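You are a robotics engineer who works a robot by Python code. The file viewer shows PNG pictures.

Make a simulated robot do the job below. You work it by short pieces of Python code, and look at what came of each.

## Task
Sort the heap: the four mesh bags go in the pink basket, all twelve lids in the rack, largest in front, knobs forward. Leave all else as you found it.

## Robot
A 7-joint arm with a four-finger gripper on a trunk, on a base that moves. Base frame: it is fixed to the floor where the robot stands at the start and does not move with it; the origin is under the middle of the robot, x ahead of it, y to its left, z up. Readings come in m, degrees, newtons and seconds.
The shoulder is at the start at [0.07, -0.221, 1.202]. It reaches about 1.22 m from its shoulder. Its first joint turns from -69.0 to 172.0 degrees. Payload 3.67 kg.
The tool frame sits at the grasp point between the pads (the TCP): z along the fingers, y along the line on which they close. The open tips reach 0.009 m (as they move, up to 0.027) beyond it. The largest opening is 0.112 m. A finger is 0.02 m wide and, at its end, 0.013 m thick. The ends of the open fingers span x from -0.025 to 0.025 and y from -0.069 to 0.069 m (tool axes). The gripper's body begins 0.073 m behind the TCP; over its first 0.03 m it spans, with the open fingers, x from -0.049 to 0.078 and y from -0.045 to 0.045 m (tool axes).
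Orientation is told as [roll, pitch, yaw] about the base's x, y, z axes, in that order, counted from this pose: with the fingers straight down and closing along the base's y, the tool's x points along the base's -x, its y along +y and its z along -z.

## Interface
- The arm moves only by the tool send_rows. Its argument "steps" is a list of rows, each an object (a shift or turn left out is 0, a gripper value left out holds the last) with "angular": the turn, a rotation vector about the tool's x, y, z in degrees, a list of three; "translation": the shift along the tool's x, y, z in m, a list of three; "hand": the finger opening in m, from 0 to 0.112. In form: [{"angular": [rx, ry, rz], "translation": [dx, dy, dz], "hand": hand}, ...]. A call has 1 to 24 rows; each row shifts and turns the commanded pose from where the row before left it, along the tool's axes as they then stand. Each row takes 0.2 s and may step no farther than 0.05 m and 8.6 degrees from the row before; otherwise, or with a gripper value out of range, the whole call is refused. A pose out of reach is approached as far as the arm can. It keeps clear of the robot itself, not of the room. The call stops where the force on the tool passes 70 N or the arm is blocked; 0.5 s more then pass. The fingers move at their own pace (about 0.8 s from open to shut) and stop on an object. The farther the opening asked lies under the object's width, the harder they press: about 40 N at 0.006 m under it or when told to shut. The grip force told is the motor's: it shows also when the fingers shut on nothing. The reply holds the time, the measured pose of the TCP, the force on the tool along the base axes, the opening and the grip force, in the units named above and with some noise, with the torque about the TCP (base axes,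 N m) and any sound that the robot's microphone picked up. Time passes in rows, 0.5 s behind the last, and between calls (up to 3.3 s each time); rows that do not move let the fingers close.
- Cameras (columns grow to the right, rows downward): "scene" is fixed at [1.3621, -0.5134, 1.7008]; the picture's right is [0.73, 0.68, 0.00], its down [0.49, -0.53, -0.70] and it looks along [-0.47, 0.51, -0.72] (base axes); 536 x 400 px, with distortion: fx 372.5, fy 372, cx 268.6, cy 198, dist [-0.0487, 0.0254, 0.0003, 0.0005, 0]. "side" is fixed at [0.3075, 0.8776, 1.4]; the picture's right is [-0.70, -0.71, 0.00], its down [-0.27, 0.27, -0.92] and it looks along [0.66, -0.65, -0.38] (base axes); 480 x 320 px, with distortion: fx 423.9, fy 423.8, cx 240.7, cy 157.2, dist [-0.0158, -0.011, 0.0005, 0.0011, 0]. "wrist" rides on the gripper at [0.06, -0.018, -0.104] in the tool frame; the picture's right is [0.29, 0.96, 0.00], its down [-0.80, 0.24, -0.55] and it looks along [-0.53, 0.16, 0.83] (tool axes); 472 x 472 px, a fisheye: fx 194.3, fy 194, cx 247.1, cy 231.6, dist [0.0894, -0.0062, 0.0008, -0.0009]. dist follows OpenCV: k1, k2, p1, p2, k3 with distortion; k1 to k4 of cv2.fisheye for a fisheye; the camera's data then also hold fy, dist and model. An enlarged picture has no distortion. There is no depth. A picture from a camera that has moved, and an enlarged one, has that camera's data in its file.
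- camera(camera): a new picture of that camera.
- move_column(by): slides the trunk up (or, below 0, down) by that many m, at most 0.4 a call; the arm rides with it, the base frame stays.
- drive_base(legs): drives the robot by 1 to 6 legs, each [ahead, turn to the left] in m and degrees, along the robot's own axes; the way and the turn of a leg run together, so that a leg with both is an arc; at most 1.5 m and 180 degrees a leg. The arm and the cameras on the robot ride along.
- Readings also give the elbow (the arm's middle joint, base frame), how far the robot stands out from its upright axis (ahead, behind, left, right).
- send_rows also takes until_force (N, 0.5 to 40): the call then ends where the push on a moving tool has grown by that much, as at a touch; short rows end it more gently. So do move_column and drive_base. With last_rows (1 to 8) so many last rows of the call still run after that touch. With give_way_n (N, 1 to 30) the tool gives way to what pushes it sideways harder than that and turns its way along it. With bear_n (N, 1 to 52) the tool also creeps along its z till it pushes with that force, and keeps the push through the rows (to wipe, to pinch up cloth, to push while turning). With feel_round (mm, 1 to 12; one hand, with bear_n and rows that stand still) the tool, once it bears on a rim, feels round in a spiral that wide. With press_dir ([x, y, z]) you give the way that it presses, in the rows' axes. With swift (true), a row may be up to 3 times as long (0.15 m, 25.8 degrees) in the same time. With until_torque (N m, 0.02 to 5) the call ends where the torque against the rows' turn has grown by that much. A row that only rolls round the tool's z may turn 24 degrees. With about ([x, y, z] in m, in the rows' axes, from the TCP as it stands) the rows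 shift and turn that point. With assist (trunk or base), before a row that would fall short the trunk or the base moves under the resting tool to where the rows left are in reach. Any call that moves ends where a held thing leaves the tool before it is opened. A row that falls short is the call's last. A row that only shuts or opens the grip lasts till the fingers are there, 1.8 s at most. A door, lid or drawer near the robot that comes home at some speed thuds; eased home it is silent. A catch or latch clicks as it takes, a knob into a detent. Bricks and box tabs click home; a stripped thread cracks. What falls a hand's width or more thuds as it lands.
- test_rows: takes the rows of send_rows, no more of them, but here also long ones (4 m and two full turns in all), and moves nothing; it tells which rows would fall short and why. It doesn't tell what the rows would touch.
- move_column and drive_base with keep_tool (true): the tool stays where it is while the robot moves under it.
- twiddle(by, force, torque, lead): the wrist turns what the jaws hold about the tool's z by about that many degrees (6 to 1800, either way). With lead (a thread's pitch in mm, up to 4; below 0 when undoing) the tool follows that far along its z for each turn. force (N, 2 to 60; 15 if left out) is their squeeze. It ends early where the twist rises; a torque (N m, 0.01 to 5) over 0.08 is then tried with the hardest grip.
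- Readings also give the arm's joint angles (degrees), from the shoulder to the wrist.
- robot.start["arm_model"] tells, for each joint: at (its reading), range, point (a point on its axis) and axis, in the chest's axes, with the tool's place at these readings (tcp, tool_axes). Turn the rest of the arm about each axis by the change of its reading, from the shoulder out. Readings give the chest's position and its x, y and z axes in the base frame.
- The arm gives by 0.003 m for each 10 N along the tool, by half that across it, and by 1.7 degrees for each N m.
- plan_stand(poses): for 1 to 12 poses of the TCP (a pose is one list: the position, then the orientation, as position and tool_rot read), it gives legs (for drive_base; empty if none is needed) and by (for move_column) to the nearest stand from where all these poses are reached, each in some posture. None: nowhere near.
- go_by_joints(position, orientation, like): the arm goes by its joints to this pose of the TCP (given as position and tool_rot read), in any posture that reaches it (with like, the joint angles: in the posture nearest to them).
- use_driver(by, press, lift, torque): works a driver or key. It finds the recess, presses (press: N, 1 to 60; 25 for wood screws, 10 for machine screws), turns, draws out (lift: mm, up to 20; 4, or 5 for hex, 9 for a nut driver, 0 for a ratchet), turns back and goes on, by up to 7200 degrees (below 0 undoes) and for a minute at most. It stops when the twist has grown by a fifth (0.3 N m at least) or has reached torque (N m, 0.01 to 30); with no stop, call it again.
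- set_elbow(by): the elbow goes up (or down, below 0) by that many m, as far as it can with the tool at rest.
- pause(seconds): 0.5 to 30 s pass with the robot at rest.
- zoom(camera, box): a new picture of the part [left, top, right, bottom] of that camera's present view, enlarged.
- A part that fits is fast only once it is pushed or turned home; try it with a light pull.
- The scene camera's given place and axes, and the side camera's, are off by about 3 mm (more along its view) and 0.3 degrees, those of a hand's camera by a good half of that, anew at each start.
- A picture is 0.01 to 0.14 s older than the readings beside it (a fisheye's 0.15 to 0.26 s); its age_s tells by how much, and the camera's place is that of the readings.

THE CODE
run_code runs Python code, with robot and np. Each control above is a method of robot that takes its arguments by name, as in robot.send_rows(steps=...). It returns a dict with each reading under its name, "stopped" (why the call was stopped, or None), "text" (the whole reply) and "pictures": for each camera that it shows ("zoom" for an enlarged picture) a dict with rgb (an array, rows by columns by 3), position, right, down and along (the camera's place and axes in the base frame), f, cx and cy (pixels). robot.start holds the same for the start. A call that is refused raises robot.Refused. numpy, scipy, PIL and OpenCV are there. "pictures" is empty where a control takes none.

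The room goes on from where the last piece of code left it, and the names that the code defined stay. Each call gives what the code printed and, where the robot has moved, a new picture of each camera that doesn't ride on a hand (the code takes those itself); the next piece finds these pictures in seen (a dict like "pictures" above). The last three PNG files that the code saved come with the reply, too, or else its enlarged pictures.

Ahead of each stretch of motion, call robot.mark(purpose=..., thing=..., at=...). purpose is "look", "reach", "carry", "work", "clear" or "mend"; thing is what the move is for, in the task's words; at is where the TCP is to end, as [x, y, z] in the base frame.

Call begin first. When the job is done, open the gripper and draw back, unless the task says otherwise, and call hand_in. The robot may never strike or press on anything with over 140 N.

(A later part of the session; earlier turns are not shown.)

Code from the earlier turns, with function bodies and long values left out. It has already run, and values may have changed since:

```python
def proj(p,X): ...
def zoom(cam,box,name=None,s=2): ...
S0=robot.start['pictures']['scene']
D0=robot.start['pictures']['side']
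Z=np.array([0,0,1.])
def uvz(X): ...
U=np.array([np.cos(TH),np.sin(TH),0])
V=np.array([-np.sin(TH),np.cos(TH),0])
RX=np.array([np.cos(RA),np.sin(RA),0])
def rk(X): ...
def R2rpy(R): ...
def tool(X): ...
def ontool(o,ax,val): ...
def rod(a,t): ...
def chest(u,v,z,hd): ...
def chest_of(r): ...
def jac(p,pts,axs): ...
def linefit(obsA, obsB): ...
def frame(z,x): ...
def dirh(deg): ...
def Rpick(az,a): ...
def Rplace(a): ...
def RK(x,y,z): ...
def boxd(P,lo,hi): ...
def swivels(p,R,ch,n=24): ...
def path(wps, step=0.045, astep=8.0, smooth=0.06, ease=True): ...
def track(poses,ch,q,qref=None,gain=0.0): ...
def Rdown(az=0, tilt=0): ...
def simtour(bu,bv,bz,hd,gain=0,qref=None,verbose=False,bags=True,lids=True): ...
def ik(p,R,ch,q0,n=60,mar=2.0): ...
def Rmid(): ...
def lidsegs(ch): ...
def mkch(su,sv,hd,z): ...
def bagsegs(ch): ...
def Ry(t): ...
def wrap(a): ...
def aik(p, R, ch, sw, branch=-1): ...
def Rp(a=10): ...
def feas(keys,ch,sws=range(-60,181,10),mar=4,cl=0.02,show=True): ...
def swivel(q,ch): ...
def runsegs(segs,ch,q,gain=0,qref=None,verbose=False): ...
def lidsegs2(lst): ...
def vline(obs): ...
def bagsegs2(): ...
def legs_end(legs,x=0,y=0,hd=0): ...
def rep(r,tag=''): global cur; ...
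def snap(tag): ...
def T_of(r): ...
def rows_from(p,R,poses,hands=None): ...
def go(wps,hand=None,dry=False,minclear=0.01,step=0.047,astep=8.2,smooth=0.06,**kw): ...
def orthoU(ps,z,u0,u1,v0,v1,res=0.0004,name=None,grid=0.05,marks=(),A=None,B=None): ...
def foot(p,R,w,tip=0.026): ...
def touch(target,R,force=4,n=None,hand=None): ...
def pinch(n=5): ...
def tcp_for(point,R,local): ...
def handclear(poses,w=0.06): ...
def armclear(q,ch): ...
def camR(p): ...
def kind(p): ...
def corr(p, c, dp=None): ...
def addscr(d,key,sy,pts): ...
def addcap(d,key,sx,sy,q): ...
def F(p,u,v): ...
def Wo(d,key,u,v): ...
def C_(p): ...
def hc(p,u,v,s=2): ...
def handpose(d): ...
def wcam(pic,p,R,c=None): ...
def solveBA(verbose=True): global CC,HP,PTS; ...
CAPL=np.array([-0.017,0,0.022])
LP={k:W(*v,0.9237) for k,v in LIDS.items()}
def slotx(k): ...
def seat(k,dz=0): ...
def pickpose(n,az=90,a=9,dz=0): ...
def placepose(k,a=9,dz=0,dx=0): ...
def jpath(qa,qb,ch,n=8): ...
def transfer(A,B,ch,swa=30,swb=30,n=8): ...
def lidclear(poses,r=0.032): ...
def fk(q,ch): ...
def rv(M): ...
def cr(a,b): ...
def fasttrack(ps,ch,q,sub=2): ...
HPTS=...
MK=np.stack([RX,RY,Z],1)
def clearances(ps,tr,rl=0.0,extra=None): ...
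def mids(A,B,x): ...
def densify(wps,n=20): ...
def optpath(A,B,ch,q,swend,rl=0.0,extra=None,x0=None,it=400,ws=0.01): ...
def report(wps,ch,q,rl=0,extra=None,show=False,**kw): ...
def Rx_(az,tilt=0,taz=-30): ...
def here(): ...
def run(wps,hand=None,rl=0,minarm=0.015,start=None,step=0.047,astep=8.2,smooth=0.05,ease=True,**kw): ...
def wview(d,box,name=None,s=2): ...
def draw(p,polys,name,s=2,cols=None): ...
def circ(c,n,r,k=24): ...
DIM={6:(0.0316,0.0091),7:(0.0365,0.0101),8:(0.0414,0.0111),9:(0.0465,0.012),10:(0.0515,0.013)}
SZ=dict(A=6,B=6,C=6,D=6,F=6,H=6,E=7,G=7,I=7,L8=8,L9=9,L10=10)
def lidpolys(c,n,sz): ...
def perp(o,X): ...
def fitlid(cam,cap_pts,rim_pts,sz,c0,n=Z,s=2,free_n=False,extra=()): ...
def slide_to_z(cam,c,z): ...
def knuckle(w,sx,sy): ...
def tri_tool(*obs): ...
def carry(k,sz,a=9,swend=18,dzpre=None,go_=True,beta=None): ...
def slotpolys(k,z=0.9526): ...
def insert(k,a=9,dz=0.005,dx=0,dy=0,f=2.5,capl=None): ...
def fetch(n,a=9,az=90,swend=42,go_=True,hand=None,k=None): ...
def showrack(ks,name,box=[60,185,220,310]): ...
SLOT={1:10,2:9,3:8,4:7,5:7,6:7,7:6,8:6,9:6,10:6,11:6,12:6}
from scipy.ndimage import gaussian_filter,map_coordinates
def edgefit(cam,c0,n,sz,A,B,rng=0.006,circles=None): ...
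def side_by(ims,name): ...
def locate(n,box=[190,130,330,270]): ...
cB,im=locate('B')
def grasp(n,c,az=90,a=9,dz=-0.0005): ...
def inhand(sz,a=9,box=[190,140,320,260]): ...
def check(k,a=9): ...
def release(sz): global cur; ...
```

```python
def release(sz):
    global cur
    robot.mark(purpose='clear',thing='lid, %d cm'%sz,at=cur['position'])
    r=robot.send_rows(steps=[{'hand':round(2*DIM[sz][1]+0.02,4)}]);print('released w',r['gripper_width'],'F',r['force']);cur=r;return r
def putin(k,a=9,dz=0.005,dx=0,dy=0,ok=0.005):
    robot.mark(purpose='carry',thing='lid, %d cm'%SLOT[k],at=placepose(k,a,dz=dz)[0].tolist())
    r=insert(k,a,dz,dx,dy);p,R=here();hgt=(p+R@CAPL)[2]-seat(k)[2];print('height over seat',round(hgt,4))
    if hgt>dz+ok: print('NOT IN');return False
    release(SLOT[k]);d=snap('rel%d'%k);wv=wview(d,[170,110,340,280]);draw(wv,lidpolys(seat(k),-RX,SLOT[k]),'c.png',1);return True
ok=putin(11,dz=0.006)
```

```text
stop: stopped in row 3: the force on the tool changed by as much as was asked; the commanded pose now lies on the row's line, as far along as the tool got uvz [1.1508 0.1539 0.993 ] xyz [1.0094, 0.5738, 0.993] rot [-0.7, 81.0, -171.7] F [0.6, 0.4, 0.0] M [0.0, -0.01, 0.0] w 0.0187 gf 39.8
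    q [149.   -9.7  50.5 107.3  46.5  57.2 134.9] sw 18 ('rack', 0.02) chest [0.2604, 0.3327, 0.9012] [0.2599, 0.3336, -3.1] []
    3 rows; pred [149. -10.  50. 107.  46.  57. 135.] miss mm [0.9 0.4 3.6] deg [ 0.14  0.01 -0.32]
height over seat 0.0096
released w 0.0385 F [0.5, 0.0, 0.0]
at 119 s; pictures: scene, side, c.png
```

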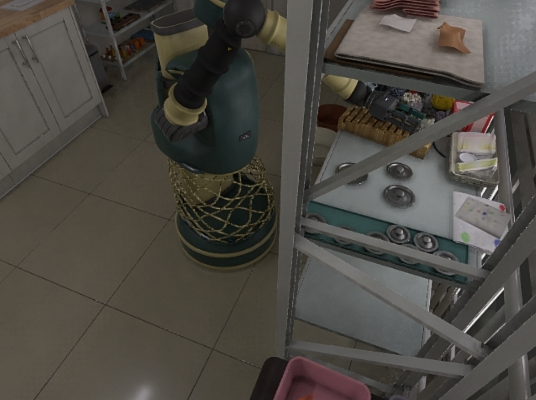

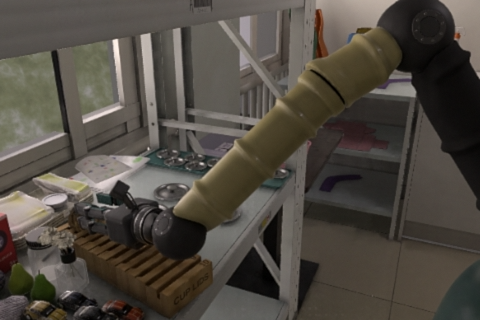

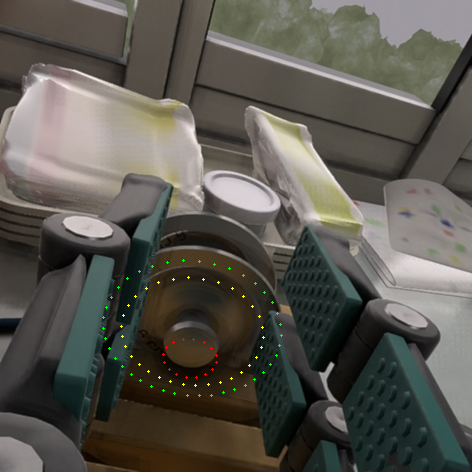

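```python
for n in 'CDFHIGE': LP[n]=LP[n]+V*0.001;LP[n][2]=0.924
r=fetch('C',k=11)
cC,im=locate('C');im.save('a.png')
_,zr=showrack([12,11],'b.png',[65,190,130,243])
```

```text
20 rows end [130.   7.  40.  57. -42. -84.  94.] sw [18, 29, 49, 52, 52, 44, 36] 35 marg [ 18.  14.  95.  31. 116.  30.  39.] dq 13.0 arm 0.042 hand [0.007 0.011 0.    0.04  0.031 0.014] 0.0
 stop: None uvz [ 1.1752 -0.2575  0.9722] xyz [1.1861, 0.2015, 0.9722] rot [-0.2, -9.0, -68.0] F [-0.4, -0.5, 0.7] M [0.03, -0.04, -0.02] w 0.0385 gf 0.1
    q [131.    5.5  36.4  57.4 -39.3 -83.3  92.8] sw 32 ('upper', 0.087) chest [0.259, 0.3343, 0.9022] [0.2599, 0.3336, -3.1] []
    20 rows; pred [130.   7.  40.  57. -42. -84.  94.] miss mm [-0.8 -0.6  1.3] deg [-0.1   0.18 -0.05]
locate C (np.float64(0.9), np.float64(1.6)) 1.89
at 123 s; pictures: scene, side, a.png, b.png
```

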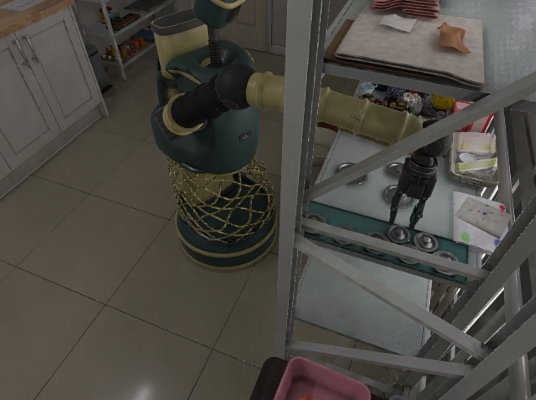

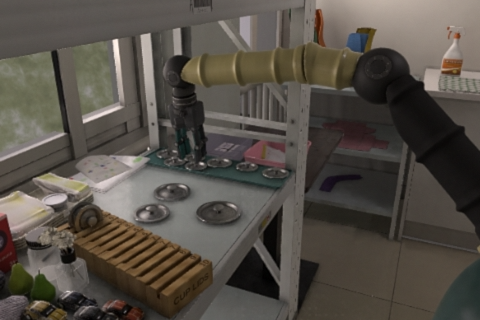

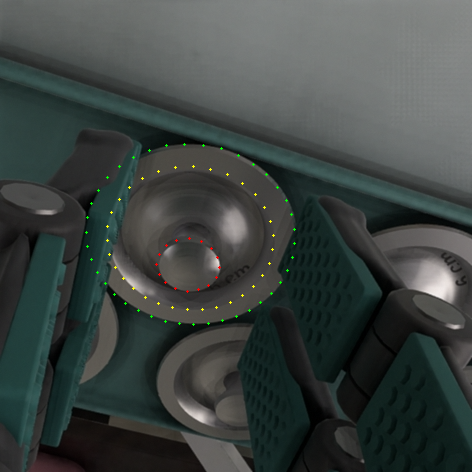

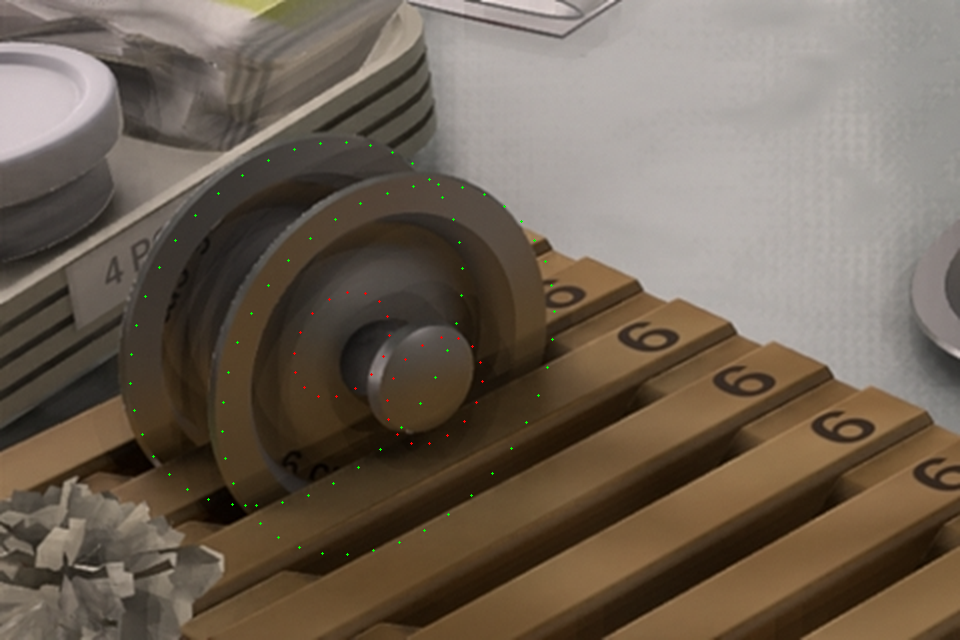

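```python
_clr=clearances
def lidsdist(ps,k,rl):
    P=np.array([w[0] for w in ps]);Rm=np.array([w[1] for w in ps]);loc=np.vstack([HPTS[:8],HPTS[:8]*[1,0.4,1]])
    if rl:
        Rl=Rpick(90,9);loc=np.vstack([loc,np.stack([Rl.T@(rl*(np.cos(t)*U+np.sin(t)*V)-Z*0.014) for t in np.linspace(0,2*np.pi,16,endpoint=False)])+CAPL])
    H=(P[:,None]+np.einsum('nij,kj->nki',Rm,loc))@MK;rad=np.hypot(H[...,1]-0.401,H[...,2]-0.9655)
    d1_=np.hypot(np.maximum(slotx(k)-0.003-H[...,0],0),np.maximum(rad-DIM[SLOT[k]][0],0));d2_=np.hypot(np.maximum(slotx(k)-0.0155-H[...,0],0),np.maximum(rad-DIM[SLOT[k]][1],0))
    return np.minimum(d1_,d2_).min(1)
FRONT=[11]
def clearances(ps,tr,rl=0.0,extra=None):
    ca,chd=_clr(ps,tr,rl,None);return ca,np.minimum(chd,lidsdist(ps,FRONT[0],rl)+0.008)
r=grasp('C',cC-V*0.0012)
inhand(6).save('c.png')
assert 0.016<r['gripper_width']<0.021
r=carry(10,6);ck=check(10)
```

```text
grasp stop: None uvz [ 1.177  -0.2574  0.9409] xyz [1.1877, 0.2023, 0.9409] rot [-0.1, -9.0, -68.0] F [0.0, 0.5, -0.2] M [0.03, -0.02, 0.03] w 0.019 gf 24.6
    q [130.2   5.5  35.4  59.5 -39.3 -80.3  93.7] sw 31 ('post', 0.091) chest [0.2591, 0.3343, 0.9022] [0.2599, 0.3336, -3.1] []
   miss [-0.1 -0.  -1.5]
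19 rows end [154. -10.  50. 110.  49.  55. 136.] sw [31, 40, 46, 49, 47, 25, 14] 14 marg [ 15.  13.  97.  28. 115.  33.  36.] dq 14.0 arm 0.041 hand [0.008 0.028 0.03  0.026 0.021 0.008] 0.026
 stop: None uvz [1.1229 0.1596 1.0129] xyz [0.9814, 0.5686, 1.0129] rot [1.4, 81.4, -169.0] F [-0.5, 0.2, -0.3] M [0.02, -0.04, 0.0] w 0.019 gf 39.6
    q [151.6  -8.1  52.3 110.2  47.4  57.9 134.3] sw 18 ('rack', 0.039) chest [0.2603, 0.335, 0.9019] [0.2599, 0.3336, -3.1] []
    19 rows; pred [154. -10.  50. 110.  49.  55. 136.] miss mm [-2.5 -0.1 -1.1] deg [-0.06 -0.47  0.32]
cap rk [1.0803 0.4013 0.9922] seat [1.0826 0.401  0.9635]
at 129 s; pictures: scene, side, c.png, a.png, b.png
```

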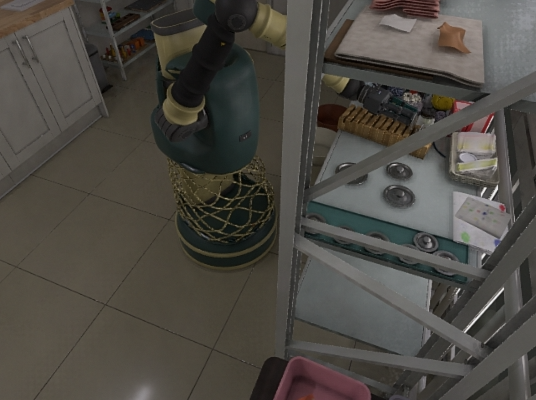

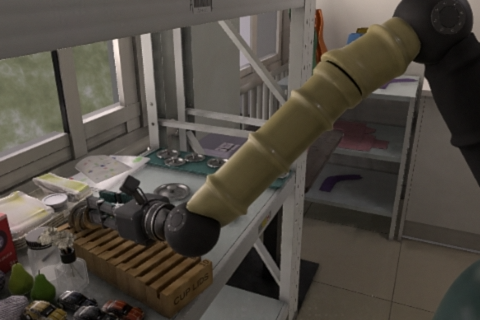

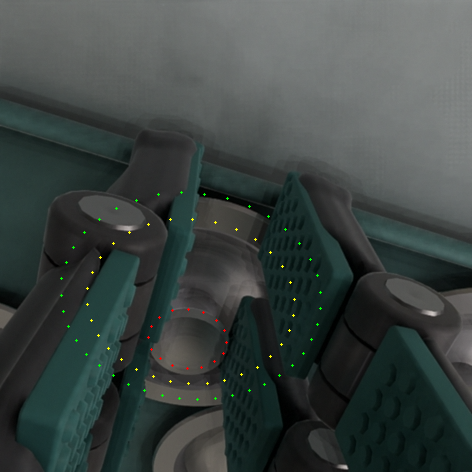

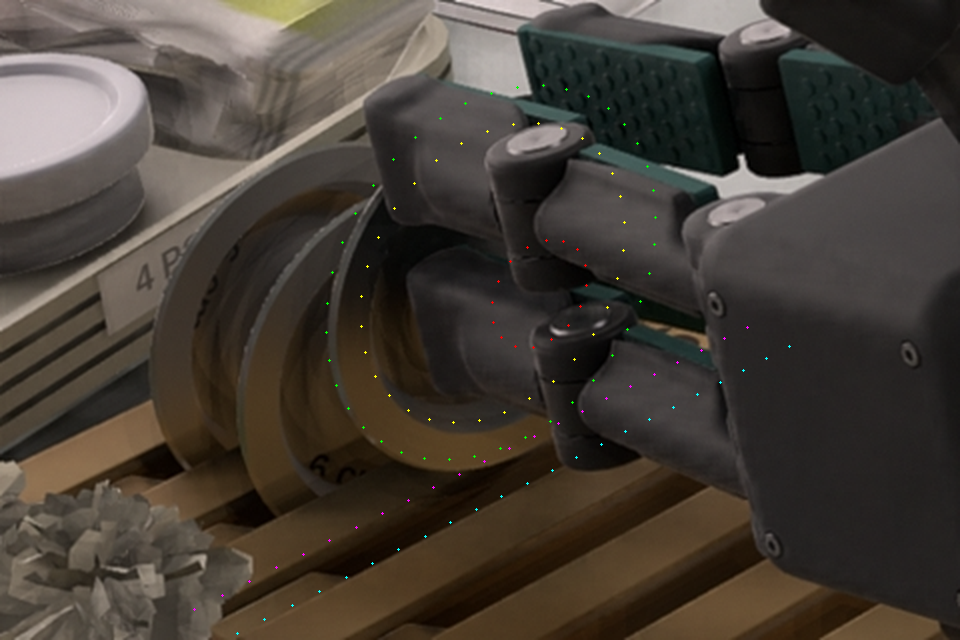

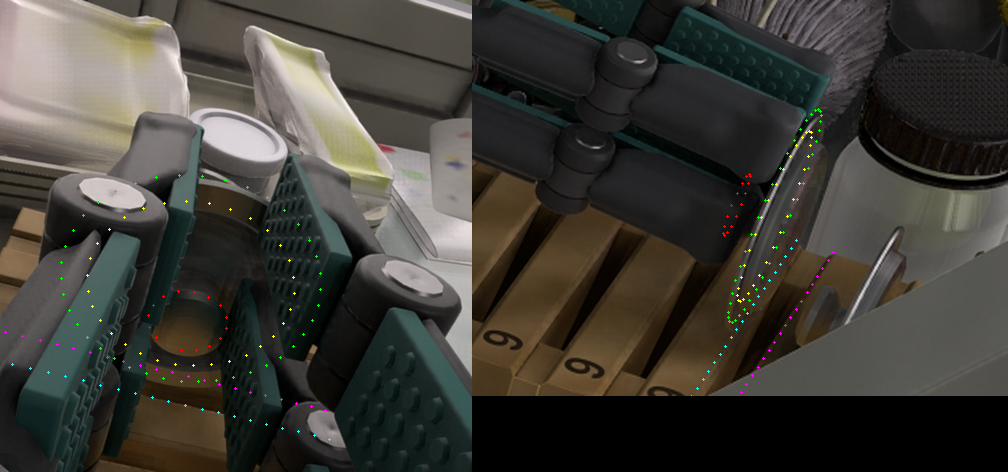

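```python
ok=putin(10,dz=0.006,dx=0.0006)
if ok:
    FRONT[0]=10
    r=fetch('D',k=10)
    cD,im=locate('D');im.save('a.png')
    _,zr=showrack([12,11,10],'b.png',[65,190,140,250])
```

```text
stop: None uvz [1.1268 0.1587 0.9895] xyz [0.9853, 0.5693, 0.9895] rot [0.1, 80.6, -170.6] F [0.1, 0.2, -0.4] M [0.01, 0.01, 0.0] w 0.019 gf 39.2
    q [149.9  -8.9  51.9 110.2  46.8  58.8 135.3] sw 19 ('rack', 0.02) chest [0.2606, 0.335, 0.9019] [0.2599, 0.3336, -3.1] []
    3 rows; pred [150.  -9.  52. 111.  46.  59. 136.] miss mm [ 1.5  0.4 -0. ] deg [-0.04  0.35 -0.09]
height over seat 0.0059
released w 0.0386 F [0.4, -0.1, 0.0]
20 rows end [120.  -2.  40.  33. -42. -92.  86.] sw [18, 29, 49, 52, 52, 44, 35] 35 marg [ 17.  15.  94.  25. 115.  22.  38.] dq 13.0 arm 0.041 hand [0.02  0.032 0.029 0.039 0.031 0.014] 0.029
 stop: None uvz [ 1.2482 -0.2589  0.972 ] xyz [1.2543, 0.2275, 0.972] rot [0.0, -9.2, -67.8] F [0.5, 0.7, 0.0] M [0.01, 0.04, -0.02] w 0.0386 gf 0.0
    q [120.9  -2.8  35.   33.1 -37.3 -91.3  85.4] sw 30 ('upper', 0.101) chest [0.2593, 0.3348, 0.8996] [0.2599, 0.3336, -3.1] []
    20 rows; pred [120.  -2.  40.  33. -42. -92.  86.] miss mm [-0.8  0.2  0.5] deg [-0.07 -0.16  0.11]
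locate D (np.float64(1.3), np.float64(2.3)) 1.91
at 135 s; pictures: scene, side, c.png, a.png, b.png
```

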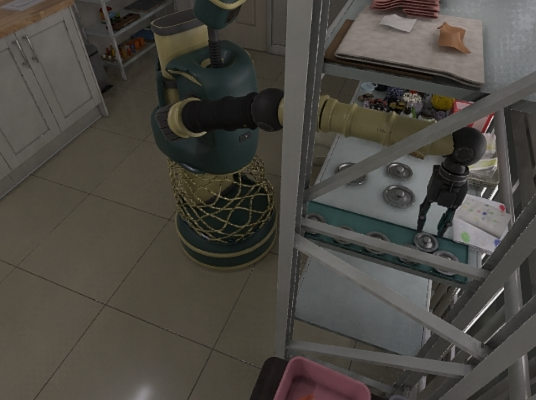

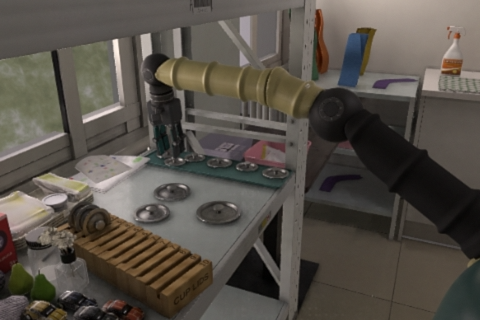

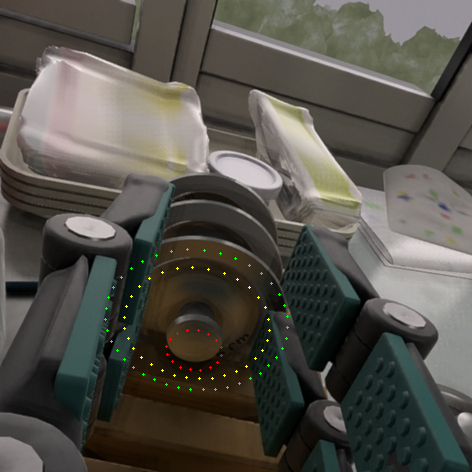

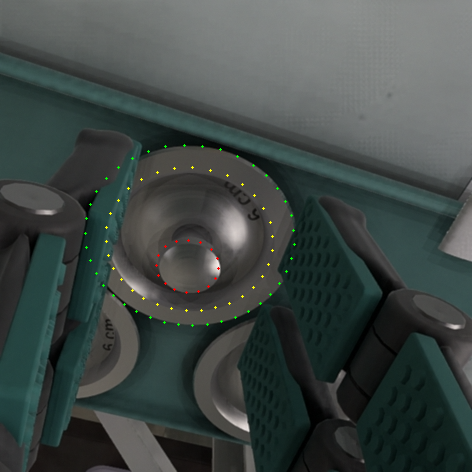

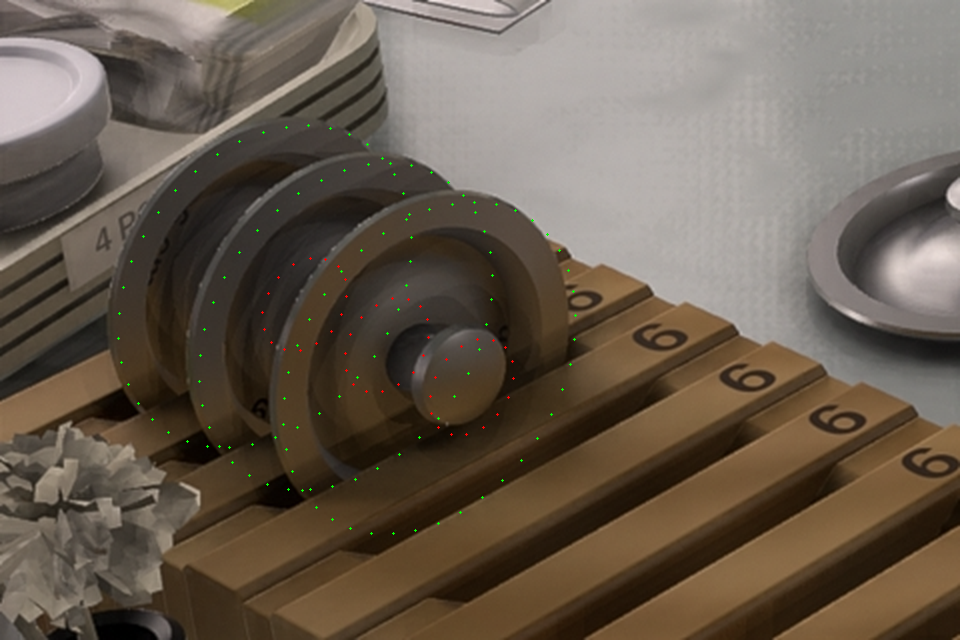

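```python
def check(k,a=9):
    d=snap('pre%d'%k);p,R=handpose(d);sz=SLOT[k];n=R@(Rpick(90,a).T@Z);c=p+R@CAPL
    u=proj(C_(D0),c)[0];w=18+sz*2.6;zs_=C_(zoom('side',[int(u[0]-w),int(u[1]-w*0.6),int(u[0]+w*0.8),min(320,int(u[1]+w*0.75))]))
    u=proj(C_(S0),c)[0];w=12+sz*1.3;zc_=C_(zoom('scene',[int(u[0]-w),int(u[1]-w*0.7),int(u[0]+w),int(u[1]+w*0.9)]))
    wv=wview(d,[190,140,320,270]);pol=lidpolys(c,n,sz)+slotpolys(k,0.9526-0.0009*(sz-6))
    print('cap rk',rk(c),'seat',rk(seat(k)))
    side_by([draw(zs_,pol,None,1),draw(wv,pol,None,1),draw(zc_,pol,None,1)],'b.png');return d,zs_,zc_,wv
r=grasp('D',cD-V*0.0017)
assert 0.016<r['gripper_width']<0.021
r=carry(9,6);ck=check(9)
```

```text
grasp stop: None uvz [ 1.2492 -0.2599  0.9432] xyz [1.2556, 0.227, 0.9432] rot [-0.1, -9.2, -67.9] F [0.3, -0.4, 0.3] M [-0.04, 0.01, 0.01] w 0.0187 gf 24.4
    q [120.3  -1.8  36.1  36.1 -38.8 -89.   87. ] sw 31 ('side', 0.1) chest [0.2586, 0.3333, 0.899] [0.2599, 0.3336, -3.1] []
   miss [-0.4 -1.3  0.9]
19 rows end [155.  -9.  52. 113.  50.  57. 137.] sw [31, 40, 47, 49, 47, 25, 14] 14 marg [ 13.  14.  95.  25. 114.  23.  35.] dq 14.0 arm 0.046 hand [0.01  0.029 0.03  0.025 0.021 0.008] 0.025
 stop: None uvz [1.1035 0.1641 1.0159] xyz [0.9617, 0.5655, 1.0159] rot [0.4, 80.9, -170.1] F [0.5, 0.3, -0.3] M [0.0, -0.03, -0.01] w 0.0187 gf 40.1
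    q [151.7  -6.6  54.7 112.4  48.7  60.3 132.9] sw 20 ('rack', 0.046) chest [0.2592, 0.3336, 0.9016] [0.2598, 0.3336, -3.0] []
    19 rows; pred [155.  -9.  52. 113.  50.  57. 137.] miss mm [2.4 0.5 1.4] deg [-0.12  0.02  0.08]
cap rk [1.06   0.4011 0.9945] seat [1.0576 0.401  0.9635]
at 141 s; pictures: scene, side, b.png
```

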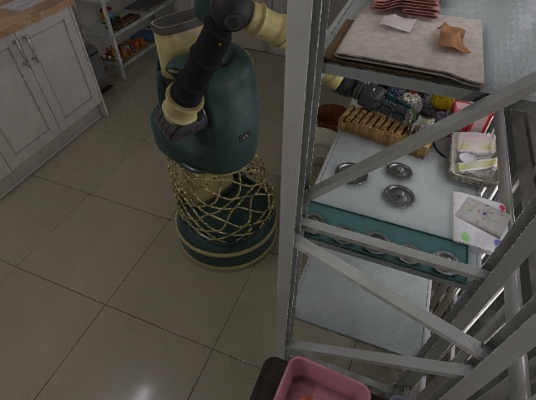

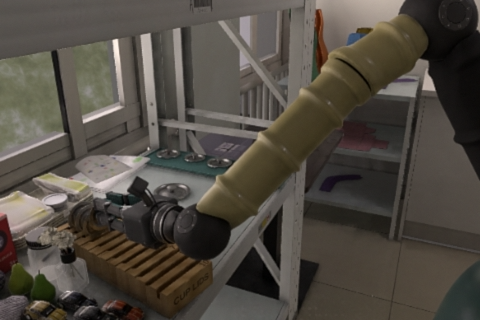

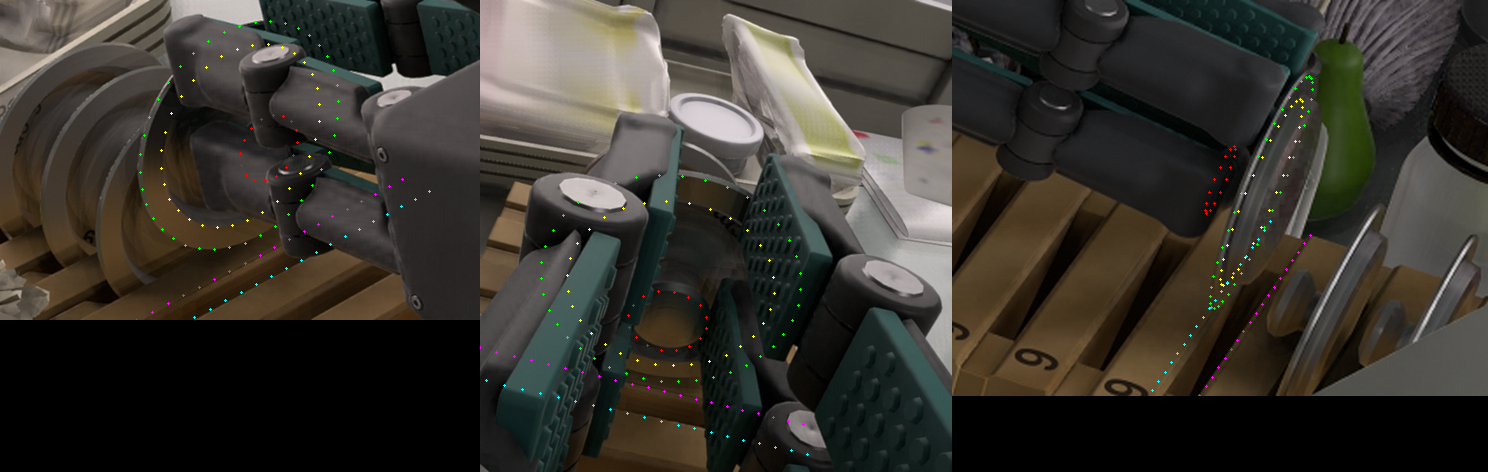

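```python
ok=putin(9,dz=0.005,dx=0.0)
if ok:
    FRONT[0]=9
    r=fetch('H',k=9,swend=36)
    cH,im=locate('H');im2,zr=showrack([12,11,10,9],None,[65,190,150,256]);side_by([im,im2.resize((720,480))],'a.png')
```

```text
stop: None uvz [1.1005 0.1657 0.9884] xyz [0.9583, 0.5659, 0.9884] rot [-1.3, 81.2, -172.1] F [0.6, -0.1, -0.2] M [0.0, -0.02, 0.01] w 0.0187 gf 39.8
    q [149.9  -7.7  54.3 113.4  46.7  62.7 135.6] sw 20 ('rack', 0.021) chest [0.2593, 0.3335, 0.9016] [0.2599, 0.3336, -3.1] []
    4 rows; pred [150.  -8.  54. 113.  47.  62. 136.] miss mm [-0.6  0.9 -0.2] deg [ 0.18 -0.16 -0.14]
height over seat 0.0049
released w 0.0383 F [-0.3, 0.2, 0.1]
20 rows end [125.   3.  33.  42. -37. -87.  84.] sw [20, 31, 48, 47, 45, 38, 30] 29 marg [ 17.  17.  92.  22. 115.  27.  38.] dq 12.0 arm 0.04 hand [0.021 0.034 0.029 0.04  0.031 0.014] 0.029
 stop: None uvz [ 1.2127 -0.314   0.9696] xyz [1.242, 0.1631, 0.9696] rot [-0.4, -8.6, -67.9] F [0.0, 0.6, -0.3] M [0.03, 0.02, 0.0] w 0.0383 gf 0.0
    q [124.6   2.7  32.5  42.  -36.3 -87.5  84.2] sw 29 ('side', 0.044) chest [0.2611, 0.3337, 0.9013] [0.2599, 0.3336, -3.1] []
    20 rows; pred [125.   3.  33.  42. -37. -87.  84.] miss mm [ 0.   0.3 -1.8] deg [ 0.23  0.53 -0.02]
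locate H (np.float64(1.5), np.float64(4.7)) 1.7
at 148 s; pictures: scene, side, c.png, a.png
```

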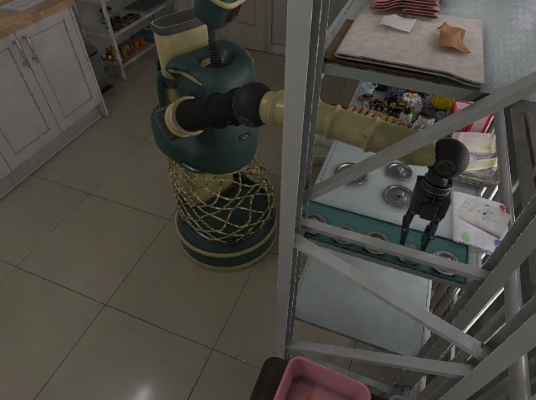

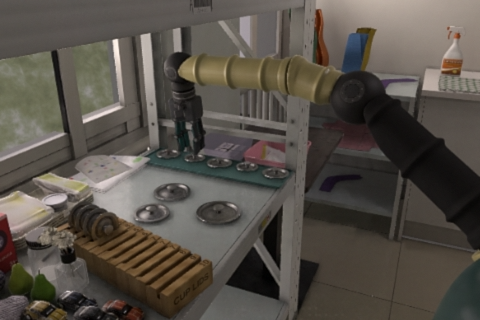

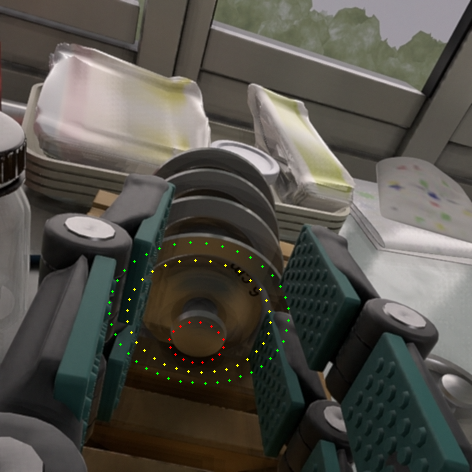

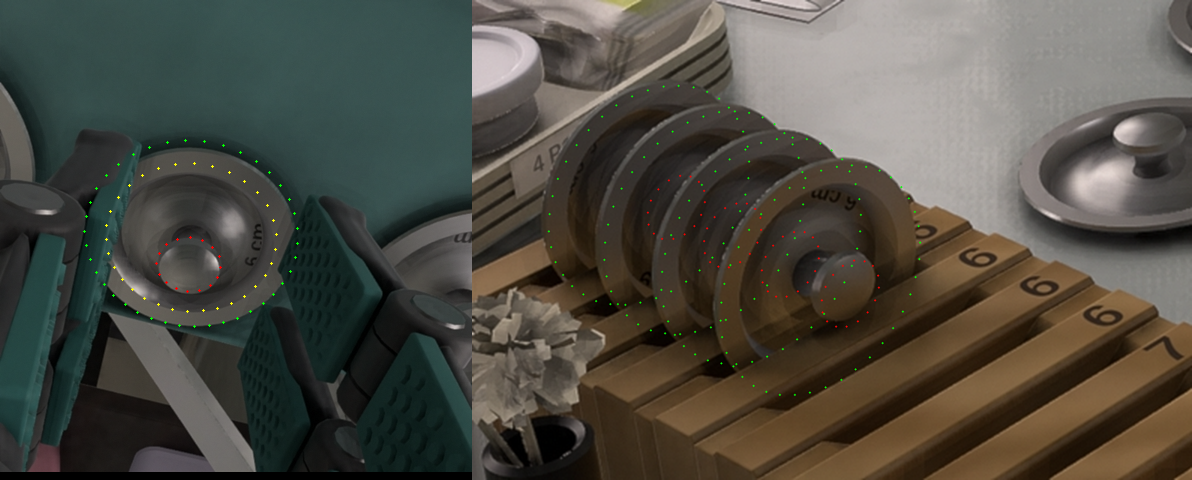

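```python
def locate3(n,box=[190,130,330,270],zs=np.arange(-0.005,0.0031,0.001)):
    d=snap('hov'+n);wv=wview(d,box);c,off,q=edgefit(wv,LP[n],Z,SZ[n],U,V);best=None;sz=SZ[n]
    im=gaussian_filter(np.sqrt(wv['rgb'].astype(float)),(0.8,0.8,0));circles=[(0.0008,DIM[sz][1],32),(-0.0108,DIM[sz][0],96),(-0.0104,DIM[sz][0]-0.0063,48)]
    def score(cc):
        P=np.vstack([circ(cc+Z*o,Z,r,k) for o,r,k in circles]);Pn=np.vstack([circ(cc+Z*o,Z,r+0.001,k) for o,r,k in circles])
        uv=proj(wv,P);nn=proj(wv,Pn)-uv;nn/=np.linalg.norm(nn,axis=1)[:,None];g=0
        for j in range(3):
            f=lambda t:map_coordinates(im[...,j],[(uv+nn*t)[:,1],(uv+nn*t)[:,0]],order=1,mode='nearest');g=g+(f(1.2)-f(-1.2))**2
        return np.minimum(np.sqrt(g),1.5).mean()
    out=[]
    for dz in zs:
        c1=slide_to_z(wv,c,LP[n][2]+dz);g=np.arange(-0.0016,0.00161,0.0004);S=np.array([[score(c1+U*a+V*b) for b in g] for a in g]);i,j=np.unravel_index(S.argmax(),S.shape)
        out.append((S.max(),c1+U*g[i]+V*g[j]))
    print([round(o[0],2) for o in out]);c=max(out,key=lambda o:o[0])[1];print('locate3',n,(uvz(c-LP[n])*1000).round(1))
    return c,draw(wv,lidpolys(c,Z,sz),None,s=1),d
c3,im,d=locate3('H');p,R=handpose(d)
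z_=C_(zoom('side',[165,125,225,170]));im2=draw(z_,lidpolys(LP['H'],Z,6)+[p+np.array([knuckle(0.0383,1,1),knuckle(0.0383,1,-1),[HP[4],HP[5],HP[6]],[HP[4],-HP[5],HP[6]]])@R.T],None)
side_by([im,im2],'a.png')
```

```text
[np.float64(1.08), np.float64(1.08), np.float64(1.07), np.float64(1.0), np.float64(0.96), np.float64(0.96), np.float64(0.95), np.float64(0.93), np.float64(0.91)]
locate3 H [ 2.6  0.6 -5. ]
at 148 s; pictures: a.png
```

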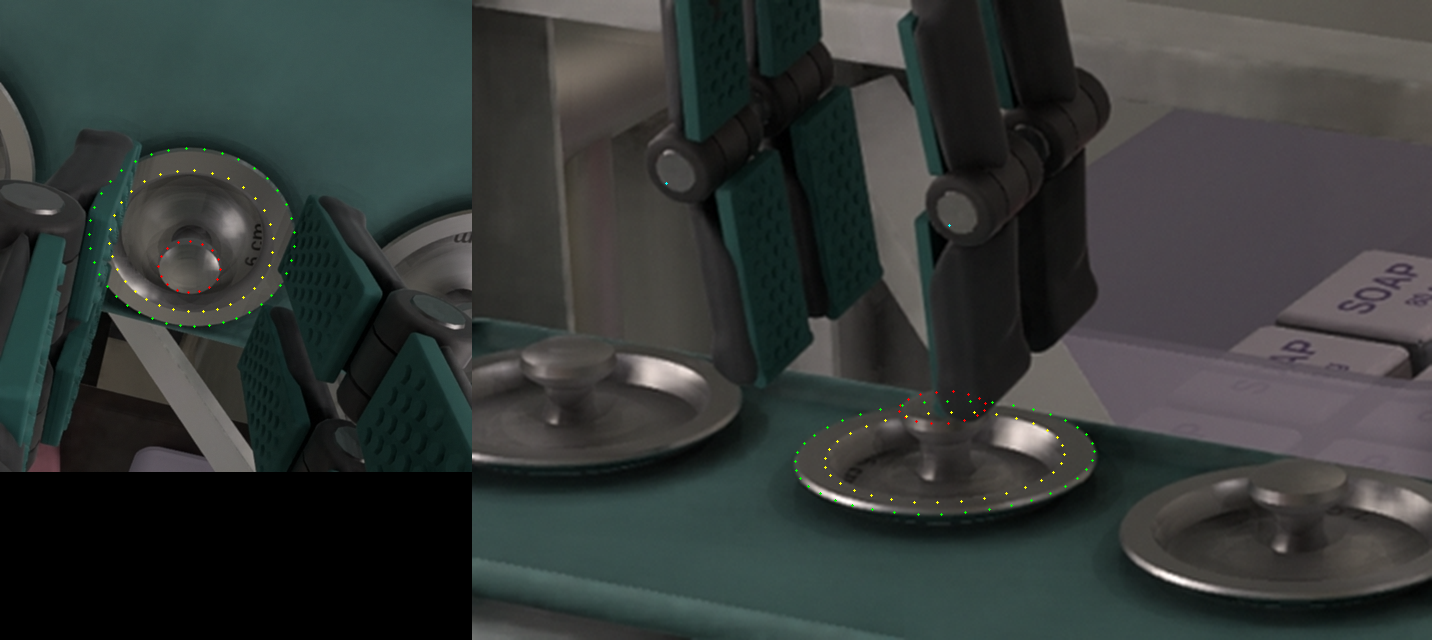

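```python
r=grasp('H',LP['H']+U*0.002+V*0.002-Z*0.0013)
inhand(6).save('a.png')
assert 0.016<r['gripper_width']<0.021
r=carry(8,6);ck=check(8)
```

```text
grasp stop: None uvz [ 1.2138 -0.3125  0.9412] xyz [1.2425, 0.165, 0.9412] rot [0.4, -9.2, -68.2] F [0.7, -0.4, 0.3] M [-0.01, -0.03, 0.0] w 0.0188 gf 25.0
    q [124.7   3.1  31.6  45.7 -36.5 -83.5  85.8] sw 28 ('side', 0.048) chest [0.2609, 0.3338, 0.9012] [0.2599, 0.3336, -3.1] []
   miss [ 0.5 -0.8  0.4]
19 rows end [157.  -8.  54. 116.  50.  59. 137.] sw [28, 37, 44, 46, 45, 25, 14] 14 marg [ 12.  15.  93.  21. 114.  29.  35.] dq 13.0 arm 0.044 hand [0.008 0.028 0.03  0.025 0.021 0.008] 0.025
 stop: None uvz [1.0754 0.1707 1.0114] xyz [0.9332, 0.5611, 1.0114] rot [0.8, 81.1, -169.6] F [0.5, 0.1, 0.7] M [0.0, -0.02, 0.0] w 0.0188 gf 39.4
    q [151.5  -4.9  57.4 115.8  48.8  63.9 132.5] sw 22 ('rack', 0.054) chest [0.2589, 0.3353, 0.9005] [0.2599, 0.3335, -3.0] []
    19 rows; pred [157.  -8.  54. 116.  50.  59. 137.] miss mm [-1.5  0.2 -1.6] deg [-0.09 -0.14  0.27]
cap rk [1.0312 0.4015 0.9915] seat [1.0326 0.401  0.9635]
at 153 s; pictures: scene, side, a.png, b.png
```

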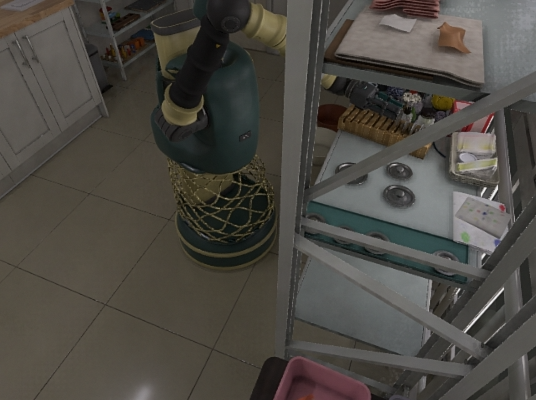

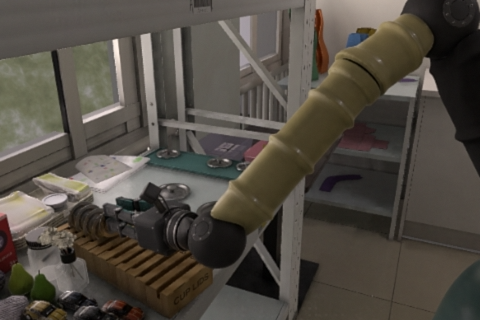

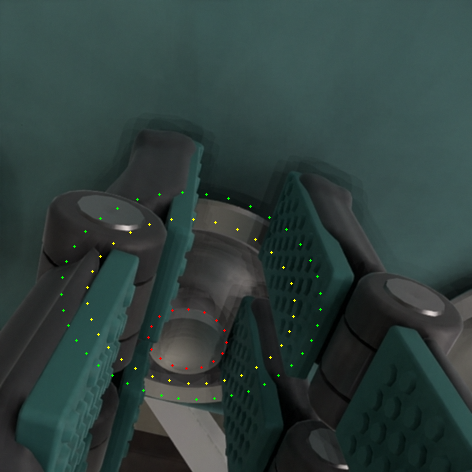

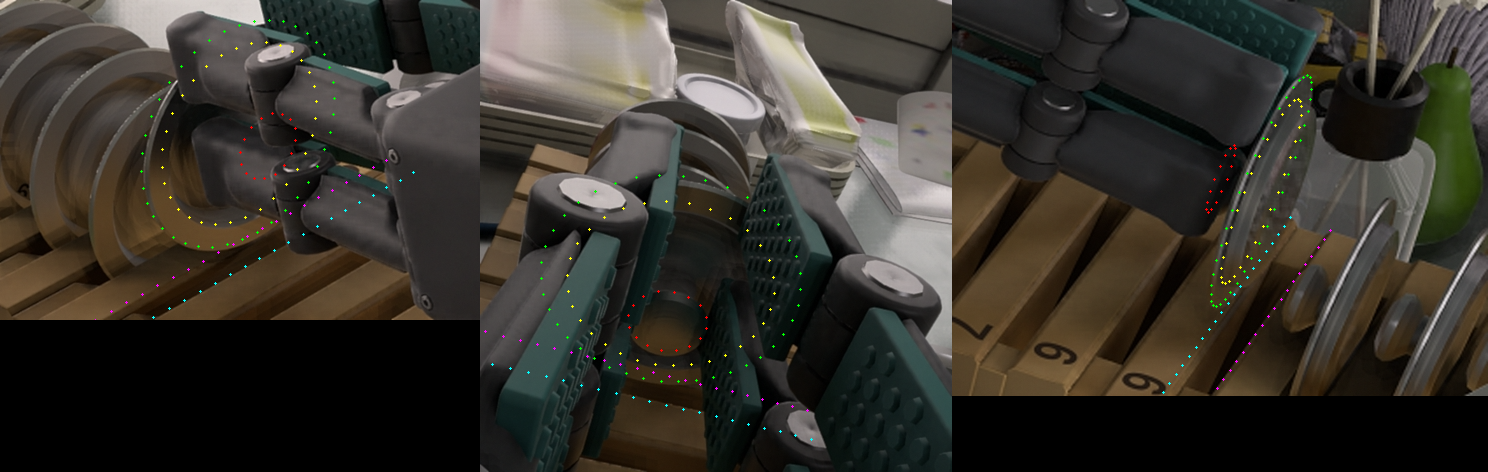

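```python
ok=putin(8,dz=0.0055,dx=0.0006)
if ok:
    FRONT[0]=8
    r=fetch('F',k=8,swend=28)
    cF,im=locate('F');c3,im3,d=locate3('F');im2,zr=showrack([12,11,10,9,8],None,[65,190,160,262]);side_by([im,im3,im2.resize((660,440))],'a.png')
```

```text
stop: stopped in row 3: the force on the tool changed by as much as was asked; the commanded pose now lies on the row's line, as far along as the tool got uvz [1.0774 0.1692 0.9921] xyz [0.9356, 0.5605, 0.9921] rot [-1.8, 80.7, -172.7] F [-0.2, -0.2, -1.5] M [0.02, 0.03, -0.01] w 0.0188 gf 39.6
    q [149.9  -5.7  57.  116.   47.8  65.3 134.1] sw 23 ('rack', 0.037) chest [0.2589, 0.3356, 0.9005] [0.2599, 0.3335, -3.1] []
    3 rows; pred [150.  -6.  56. 116.  47.  65. 135.] miss mm [-0.   0.1  2.6] deg [ 0.27  0.34 -0.25]
height over seat 0.008
released w 0.0383 F [-0.2, -0.2, 0.5]
19 rows end [147.  11.  22.  81. -31. -71.  88.] sw [22, 33, 45, 40, 36, 28, 22] 22 marg [ 17.  19.  89.  19. 114.  43.  39.] dq 12.0 arm 0.043 hand [0.023 0.033 0.03  0.041 0.032 0.014] 0.03
 stop: None uvz [ 1.0405 -0.3115  0.9745] xyz [1.0814, 0.101, 0.9745] rot [-0.1, -9.1, -67.7] F [-0.6, -0.8, -0.2] M [-0.03, -0.03, 0.02] w 0.0383 gf 0.1
    q [147.5  10.2  20.7  81.5 -30.  -70.5  87.4] sw 21 ('post', 0.049) chest [0.2586, 0.3354, 0.9002] [0.2599, 0.3335, -3.1] []
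    19 rows; pred [147.  11.  22.  81. -31. -71.  88.] miss mm [-0.6 -0.1  3.3] deg [-0.09 -0.    0.26]
locate F (np.float64(-0.1), np.float64(2.8)) 1.88
[np.float64(1.18), np.float64(1.19), np.float64(1.17), np.float64(1.15), np.float64(1.12), np.float64(1.08), np.float64(0.97), np.float64(0.91), np.float64(0.87)]
locate3 F [ 0.9 -0.2 -4. ]
at 160 s; pictures: scene, side, c.png, a.png
```

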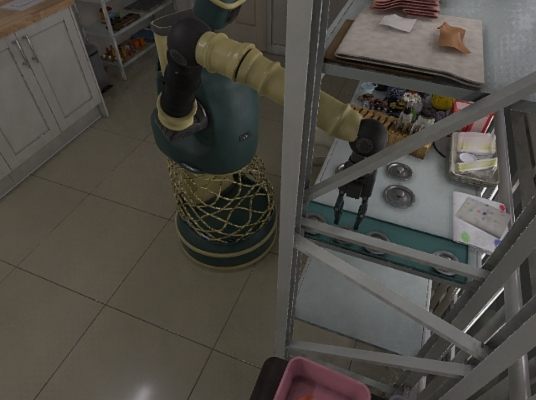

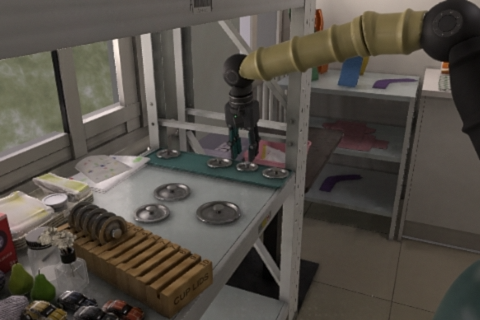

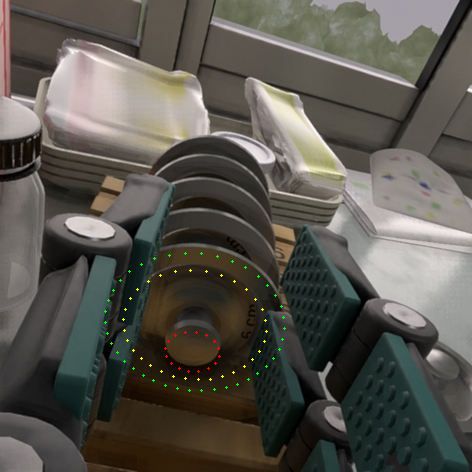

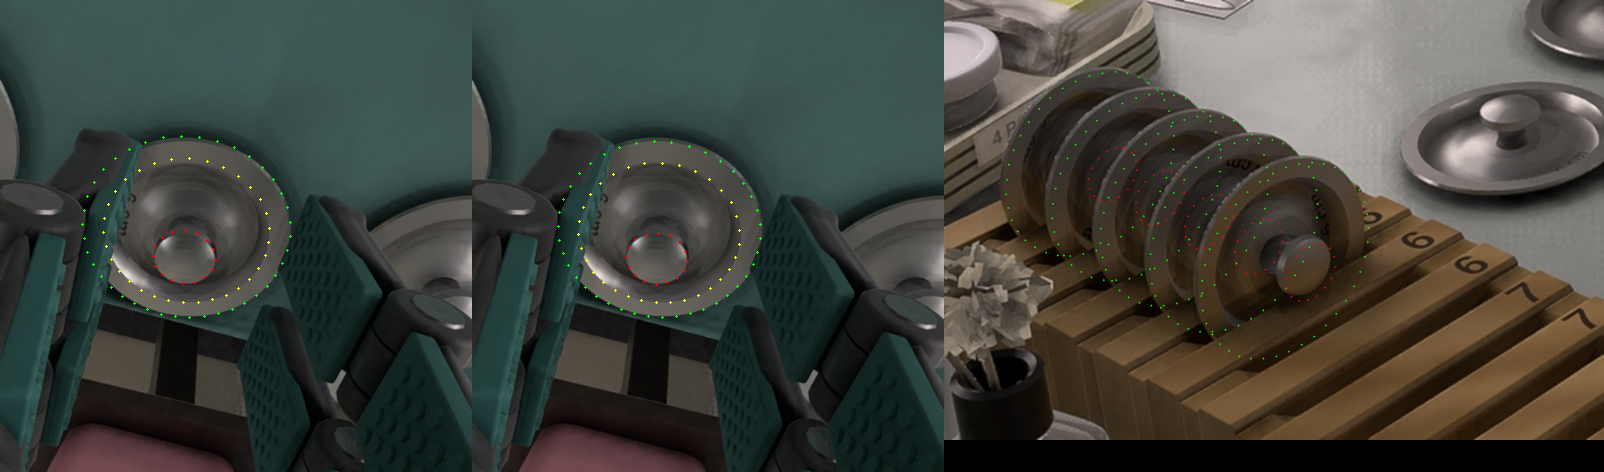

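```python
r=grasp('F',cF-V*0.002-Z*0.0007+U*0.0005)
inhand(6).save('a.png')
assert 0.016<r['gripper_width']<0.021
r=carry(7,6);ck=check(7)
```

```text
grasp stop: None uvz [ 1.0415 -0.3109  0.9419] xyz [1.0821, 0.1019, 0.9419] rot [0.0, -8.9, -68.2] F [-0.1, -0.1, -1.4] M [-0.03, -0.01, 0.03] w 0.0192 gf 40.0
    q [146.2  10.1  20.2  83.4 -30.6 -67.5  88.9] sw 20 ('post', 0.049) chest [0.2588, 0.3353, 0.9001] [0.2599, 0.3335, -3.1] []
   miss [ 0.8  0.6 -0.6]
19 rows end [157.  -7.  55. 118.  51.  61. 137.] sw [21, 28, 33, 38, 42, 25, 15] 15 marg [ 11.  16.  92.  18. 113.  45.  35.] dq 12.0 arm 0.046 hand [0.007 0.028 0.031 0.027 0.021 0.008] 0.027
 stop: None uvz [1.0516 0.1741 1.0115] xyz [0.9098, 0.5554, 1.0115] rot [1.3, 81.0, -169.5] F [0.6, 0.0, -0.3] M [-0.03, 0.01, 0.04] w 0.0192 gf 39.8
    q [152.   -4.1  59.2 118.4  49.8  66.3 132.7] sw 23 ('rack', 0.068) chest [0.2586, 0.3354, 0.9009] [0.2599, 0.3335, -3.1] []
    19 rows; pred [157.  -7.  55. 118.  51.  61. 137.] miss mm [-0.9 -0.5 -1.2] deg [-0.14 -0.07 -0.13]
cap rk [1.0066 0.4006 0.9919] seat [1.0076 0.401  0.9635]
at 166 s; pictures: scene, side, a.png, b.png
```

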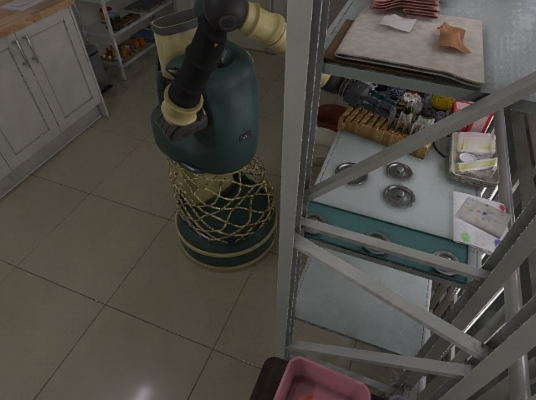

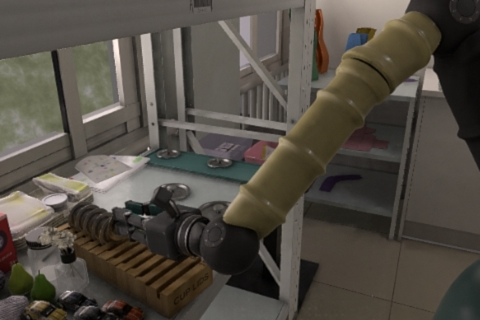

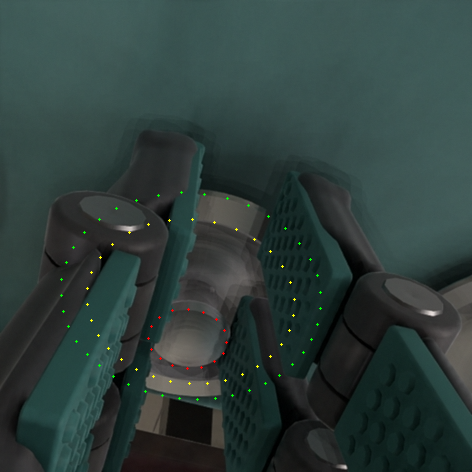

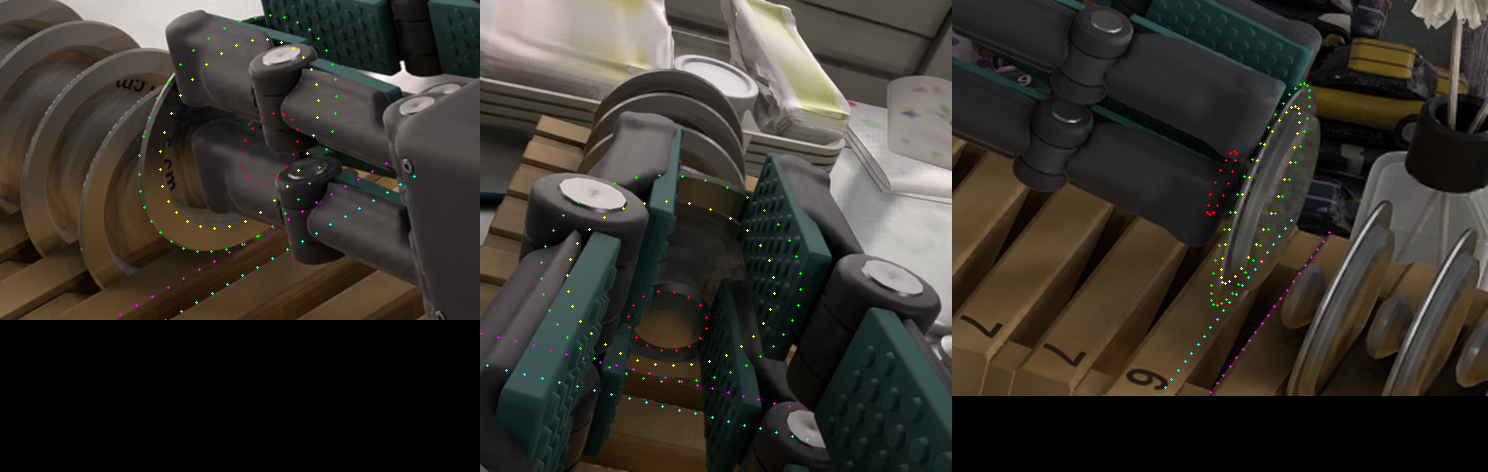

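```python
ok=putin(7,dz=0.005,dx=0.0003)
if ok:
    FRONT[0]=7
    r=fetch('G',a=8,k=7,swend=32)
    cG,im=locate('G',[180,120,340,280]);im2,zr=showrack([12,11,10,9,8,7],None,[65,190,170,268]);side_by([im,im2.resize((720,480))],'a.png')
```

```text
stop: stopped in row 3: the force on the tool changed by as much as was asked; the commanded pose now lies on the row's line, as far along as the tool got uvz [1.0538 0.175  0.9956] xyz [0.9115, 0.557, 0.9956] rot [1.4, 81.0, -169.3] F [-0.2, -0.7, -1.2] M [-0.01, 0.05, 0.05] w 0.0192 gf 40.2
    q [150.7  -4.9  58.8 118.8  48.4  67.4 134. ] sw 23 ('rack', 0.055) chest [0.259, 0.3355, 0.9009] [0.2599, 0.3335, -3.1] []
    3 rows; pred [150.  -5.  58. 119.  48.  68. 135.] miss mm [ 0.9 -0.3  7. ] deg [-0.19 -0.05 -0.04]
height over seat 0.012
NOT IN
at 168 s; pictures: scene, side
```

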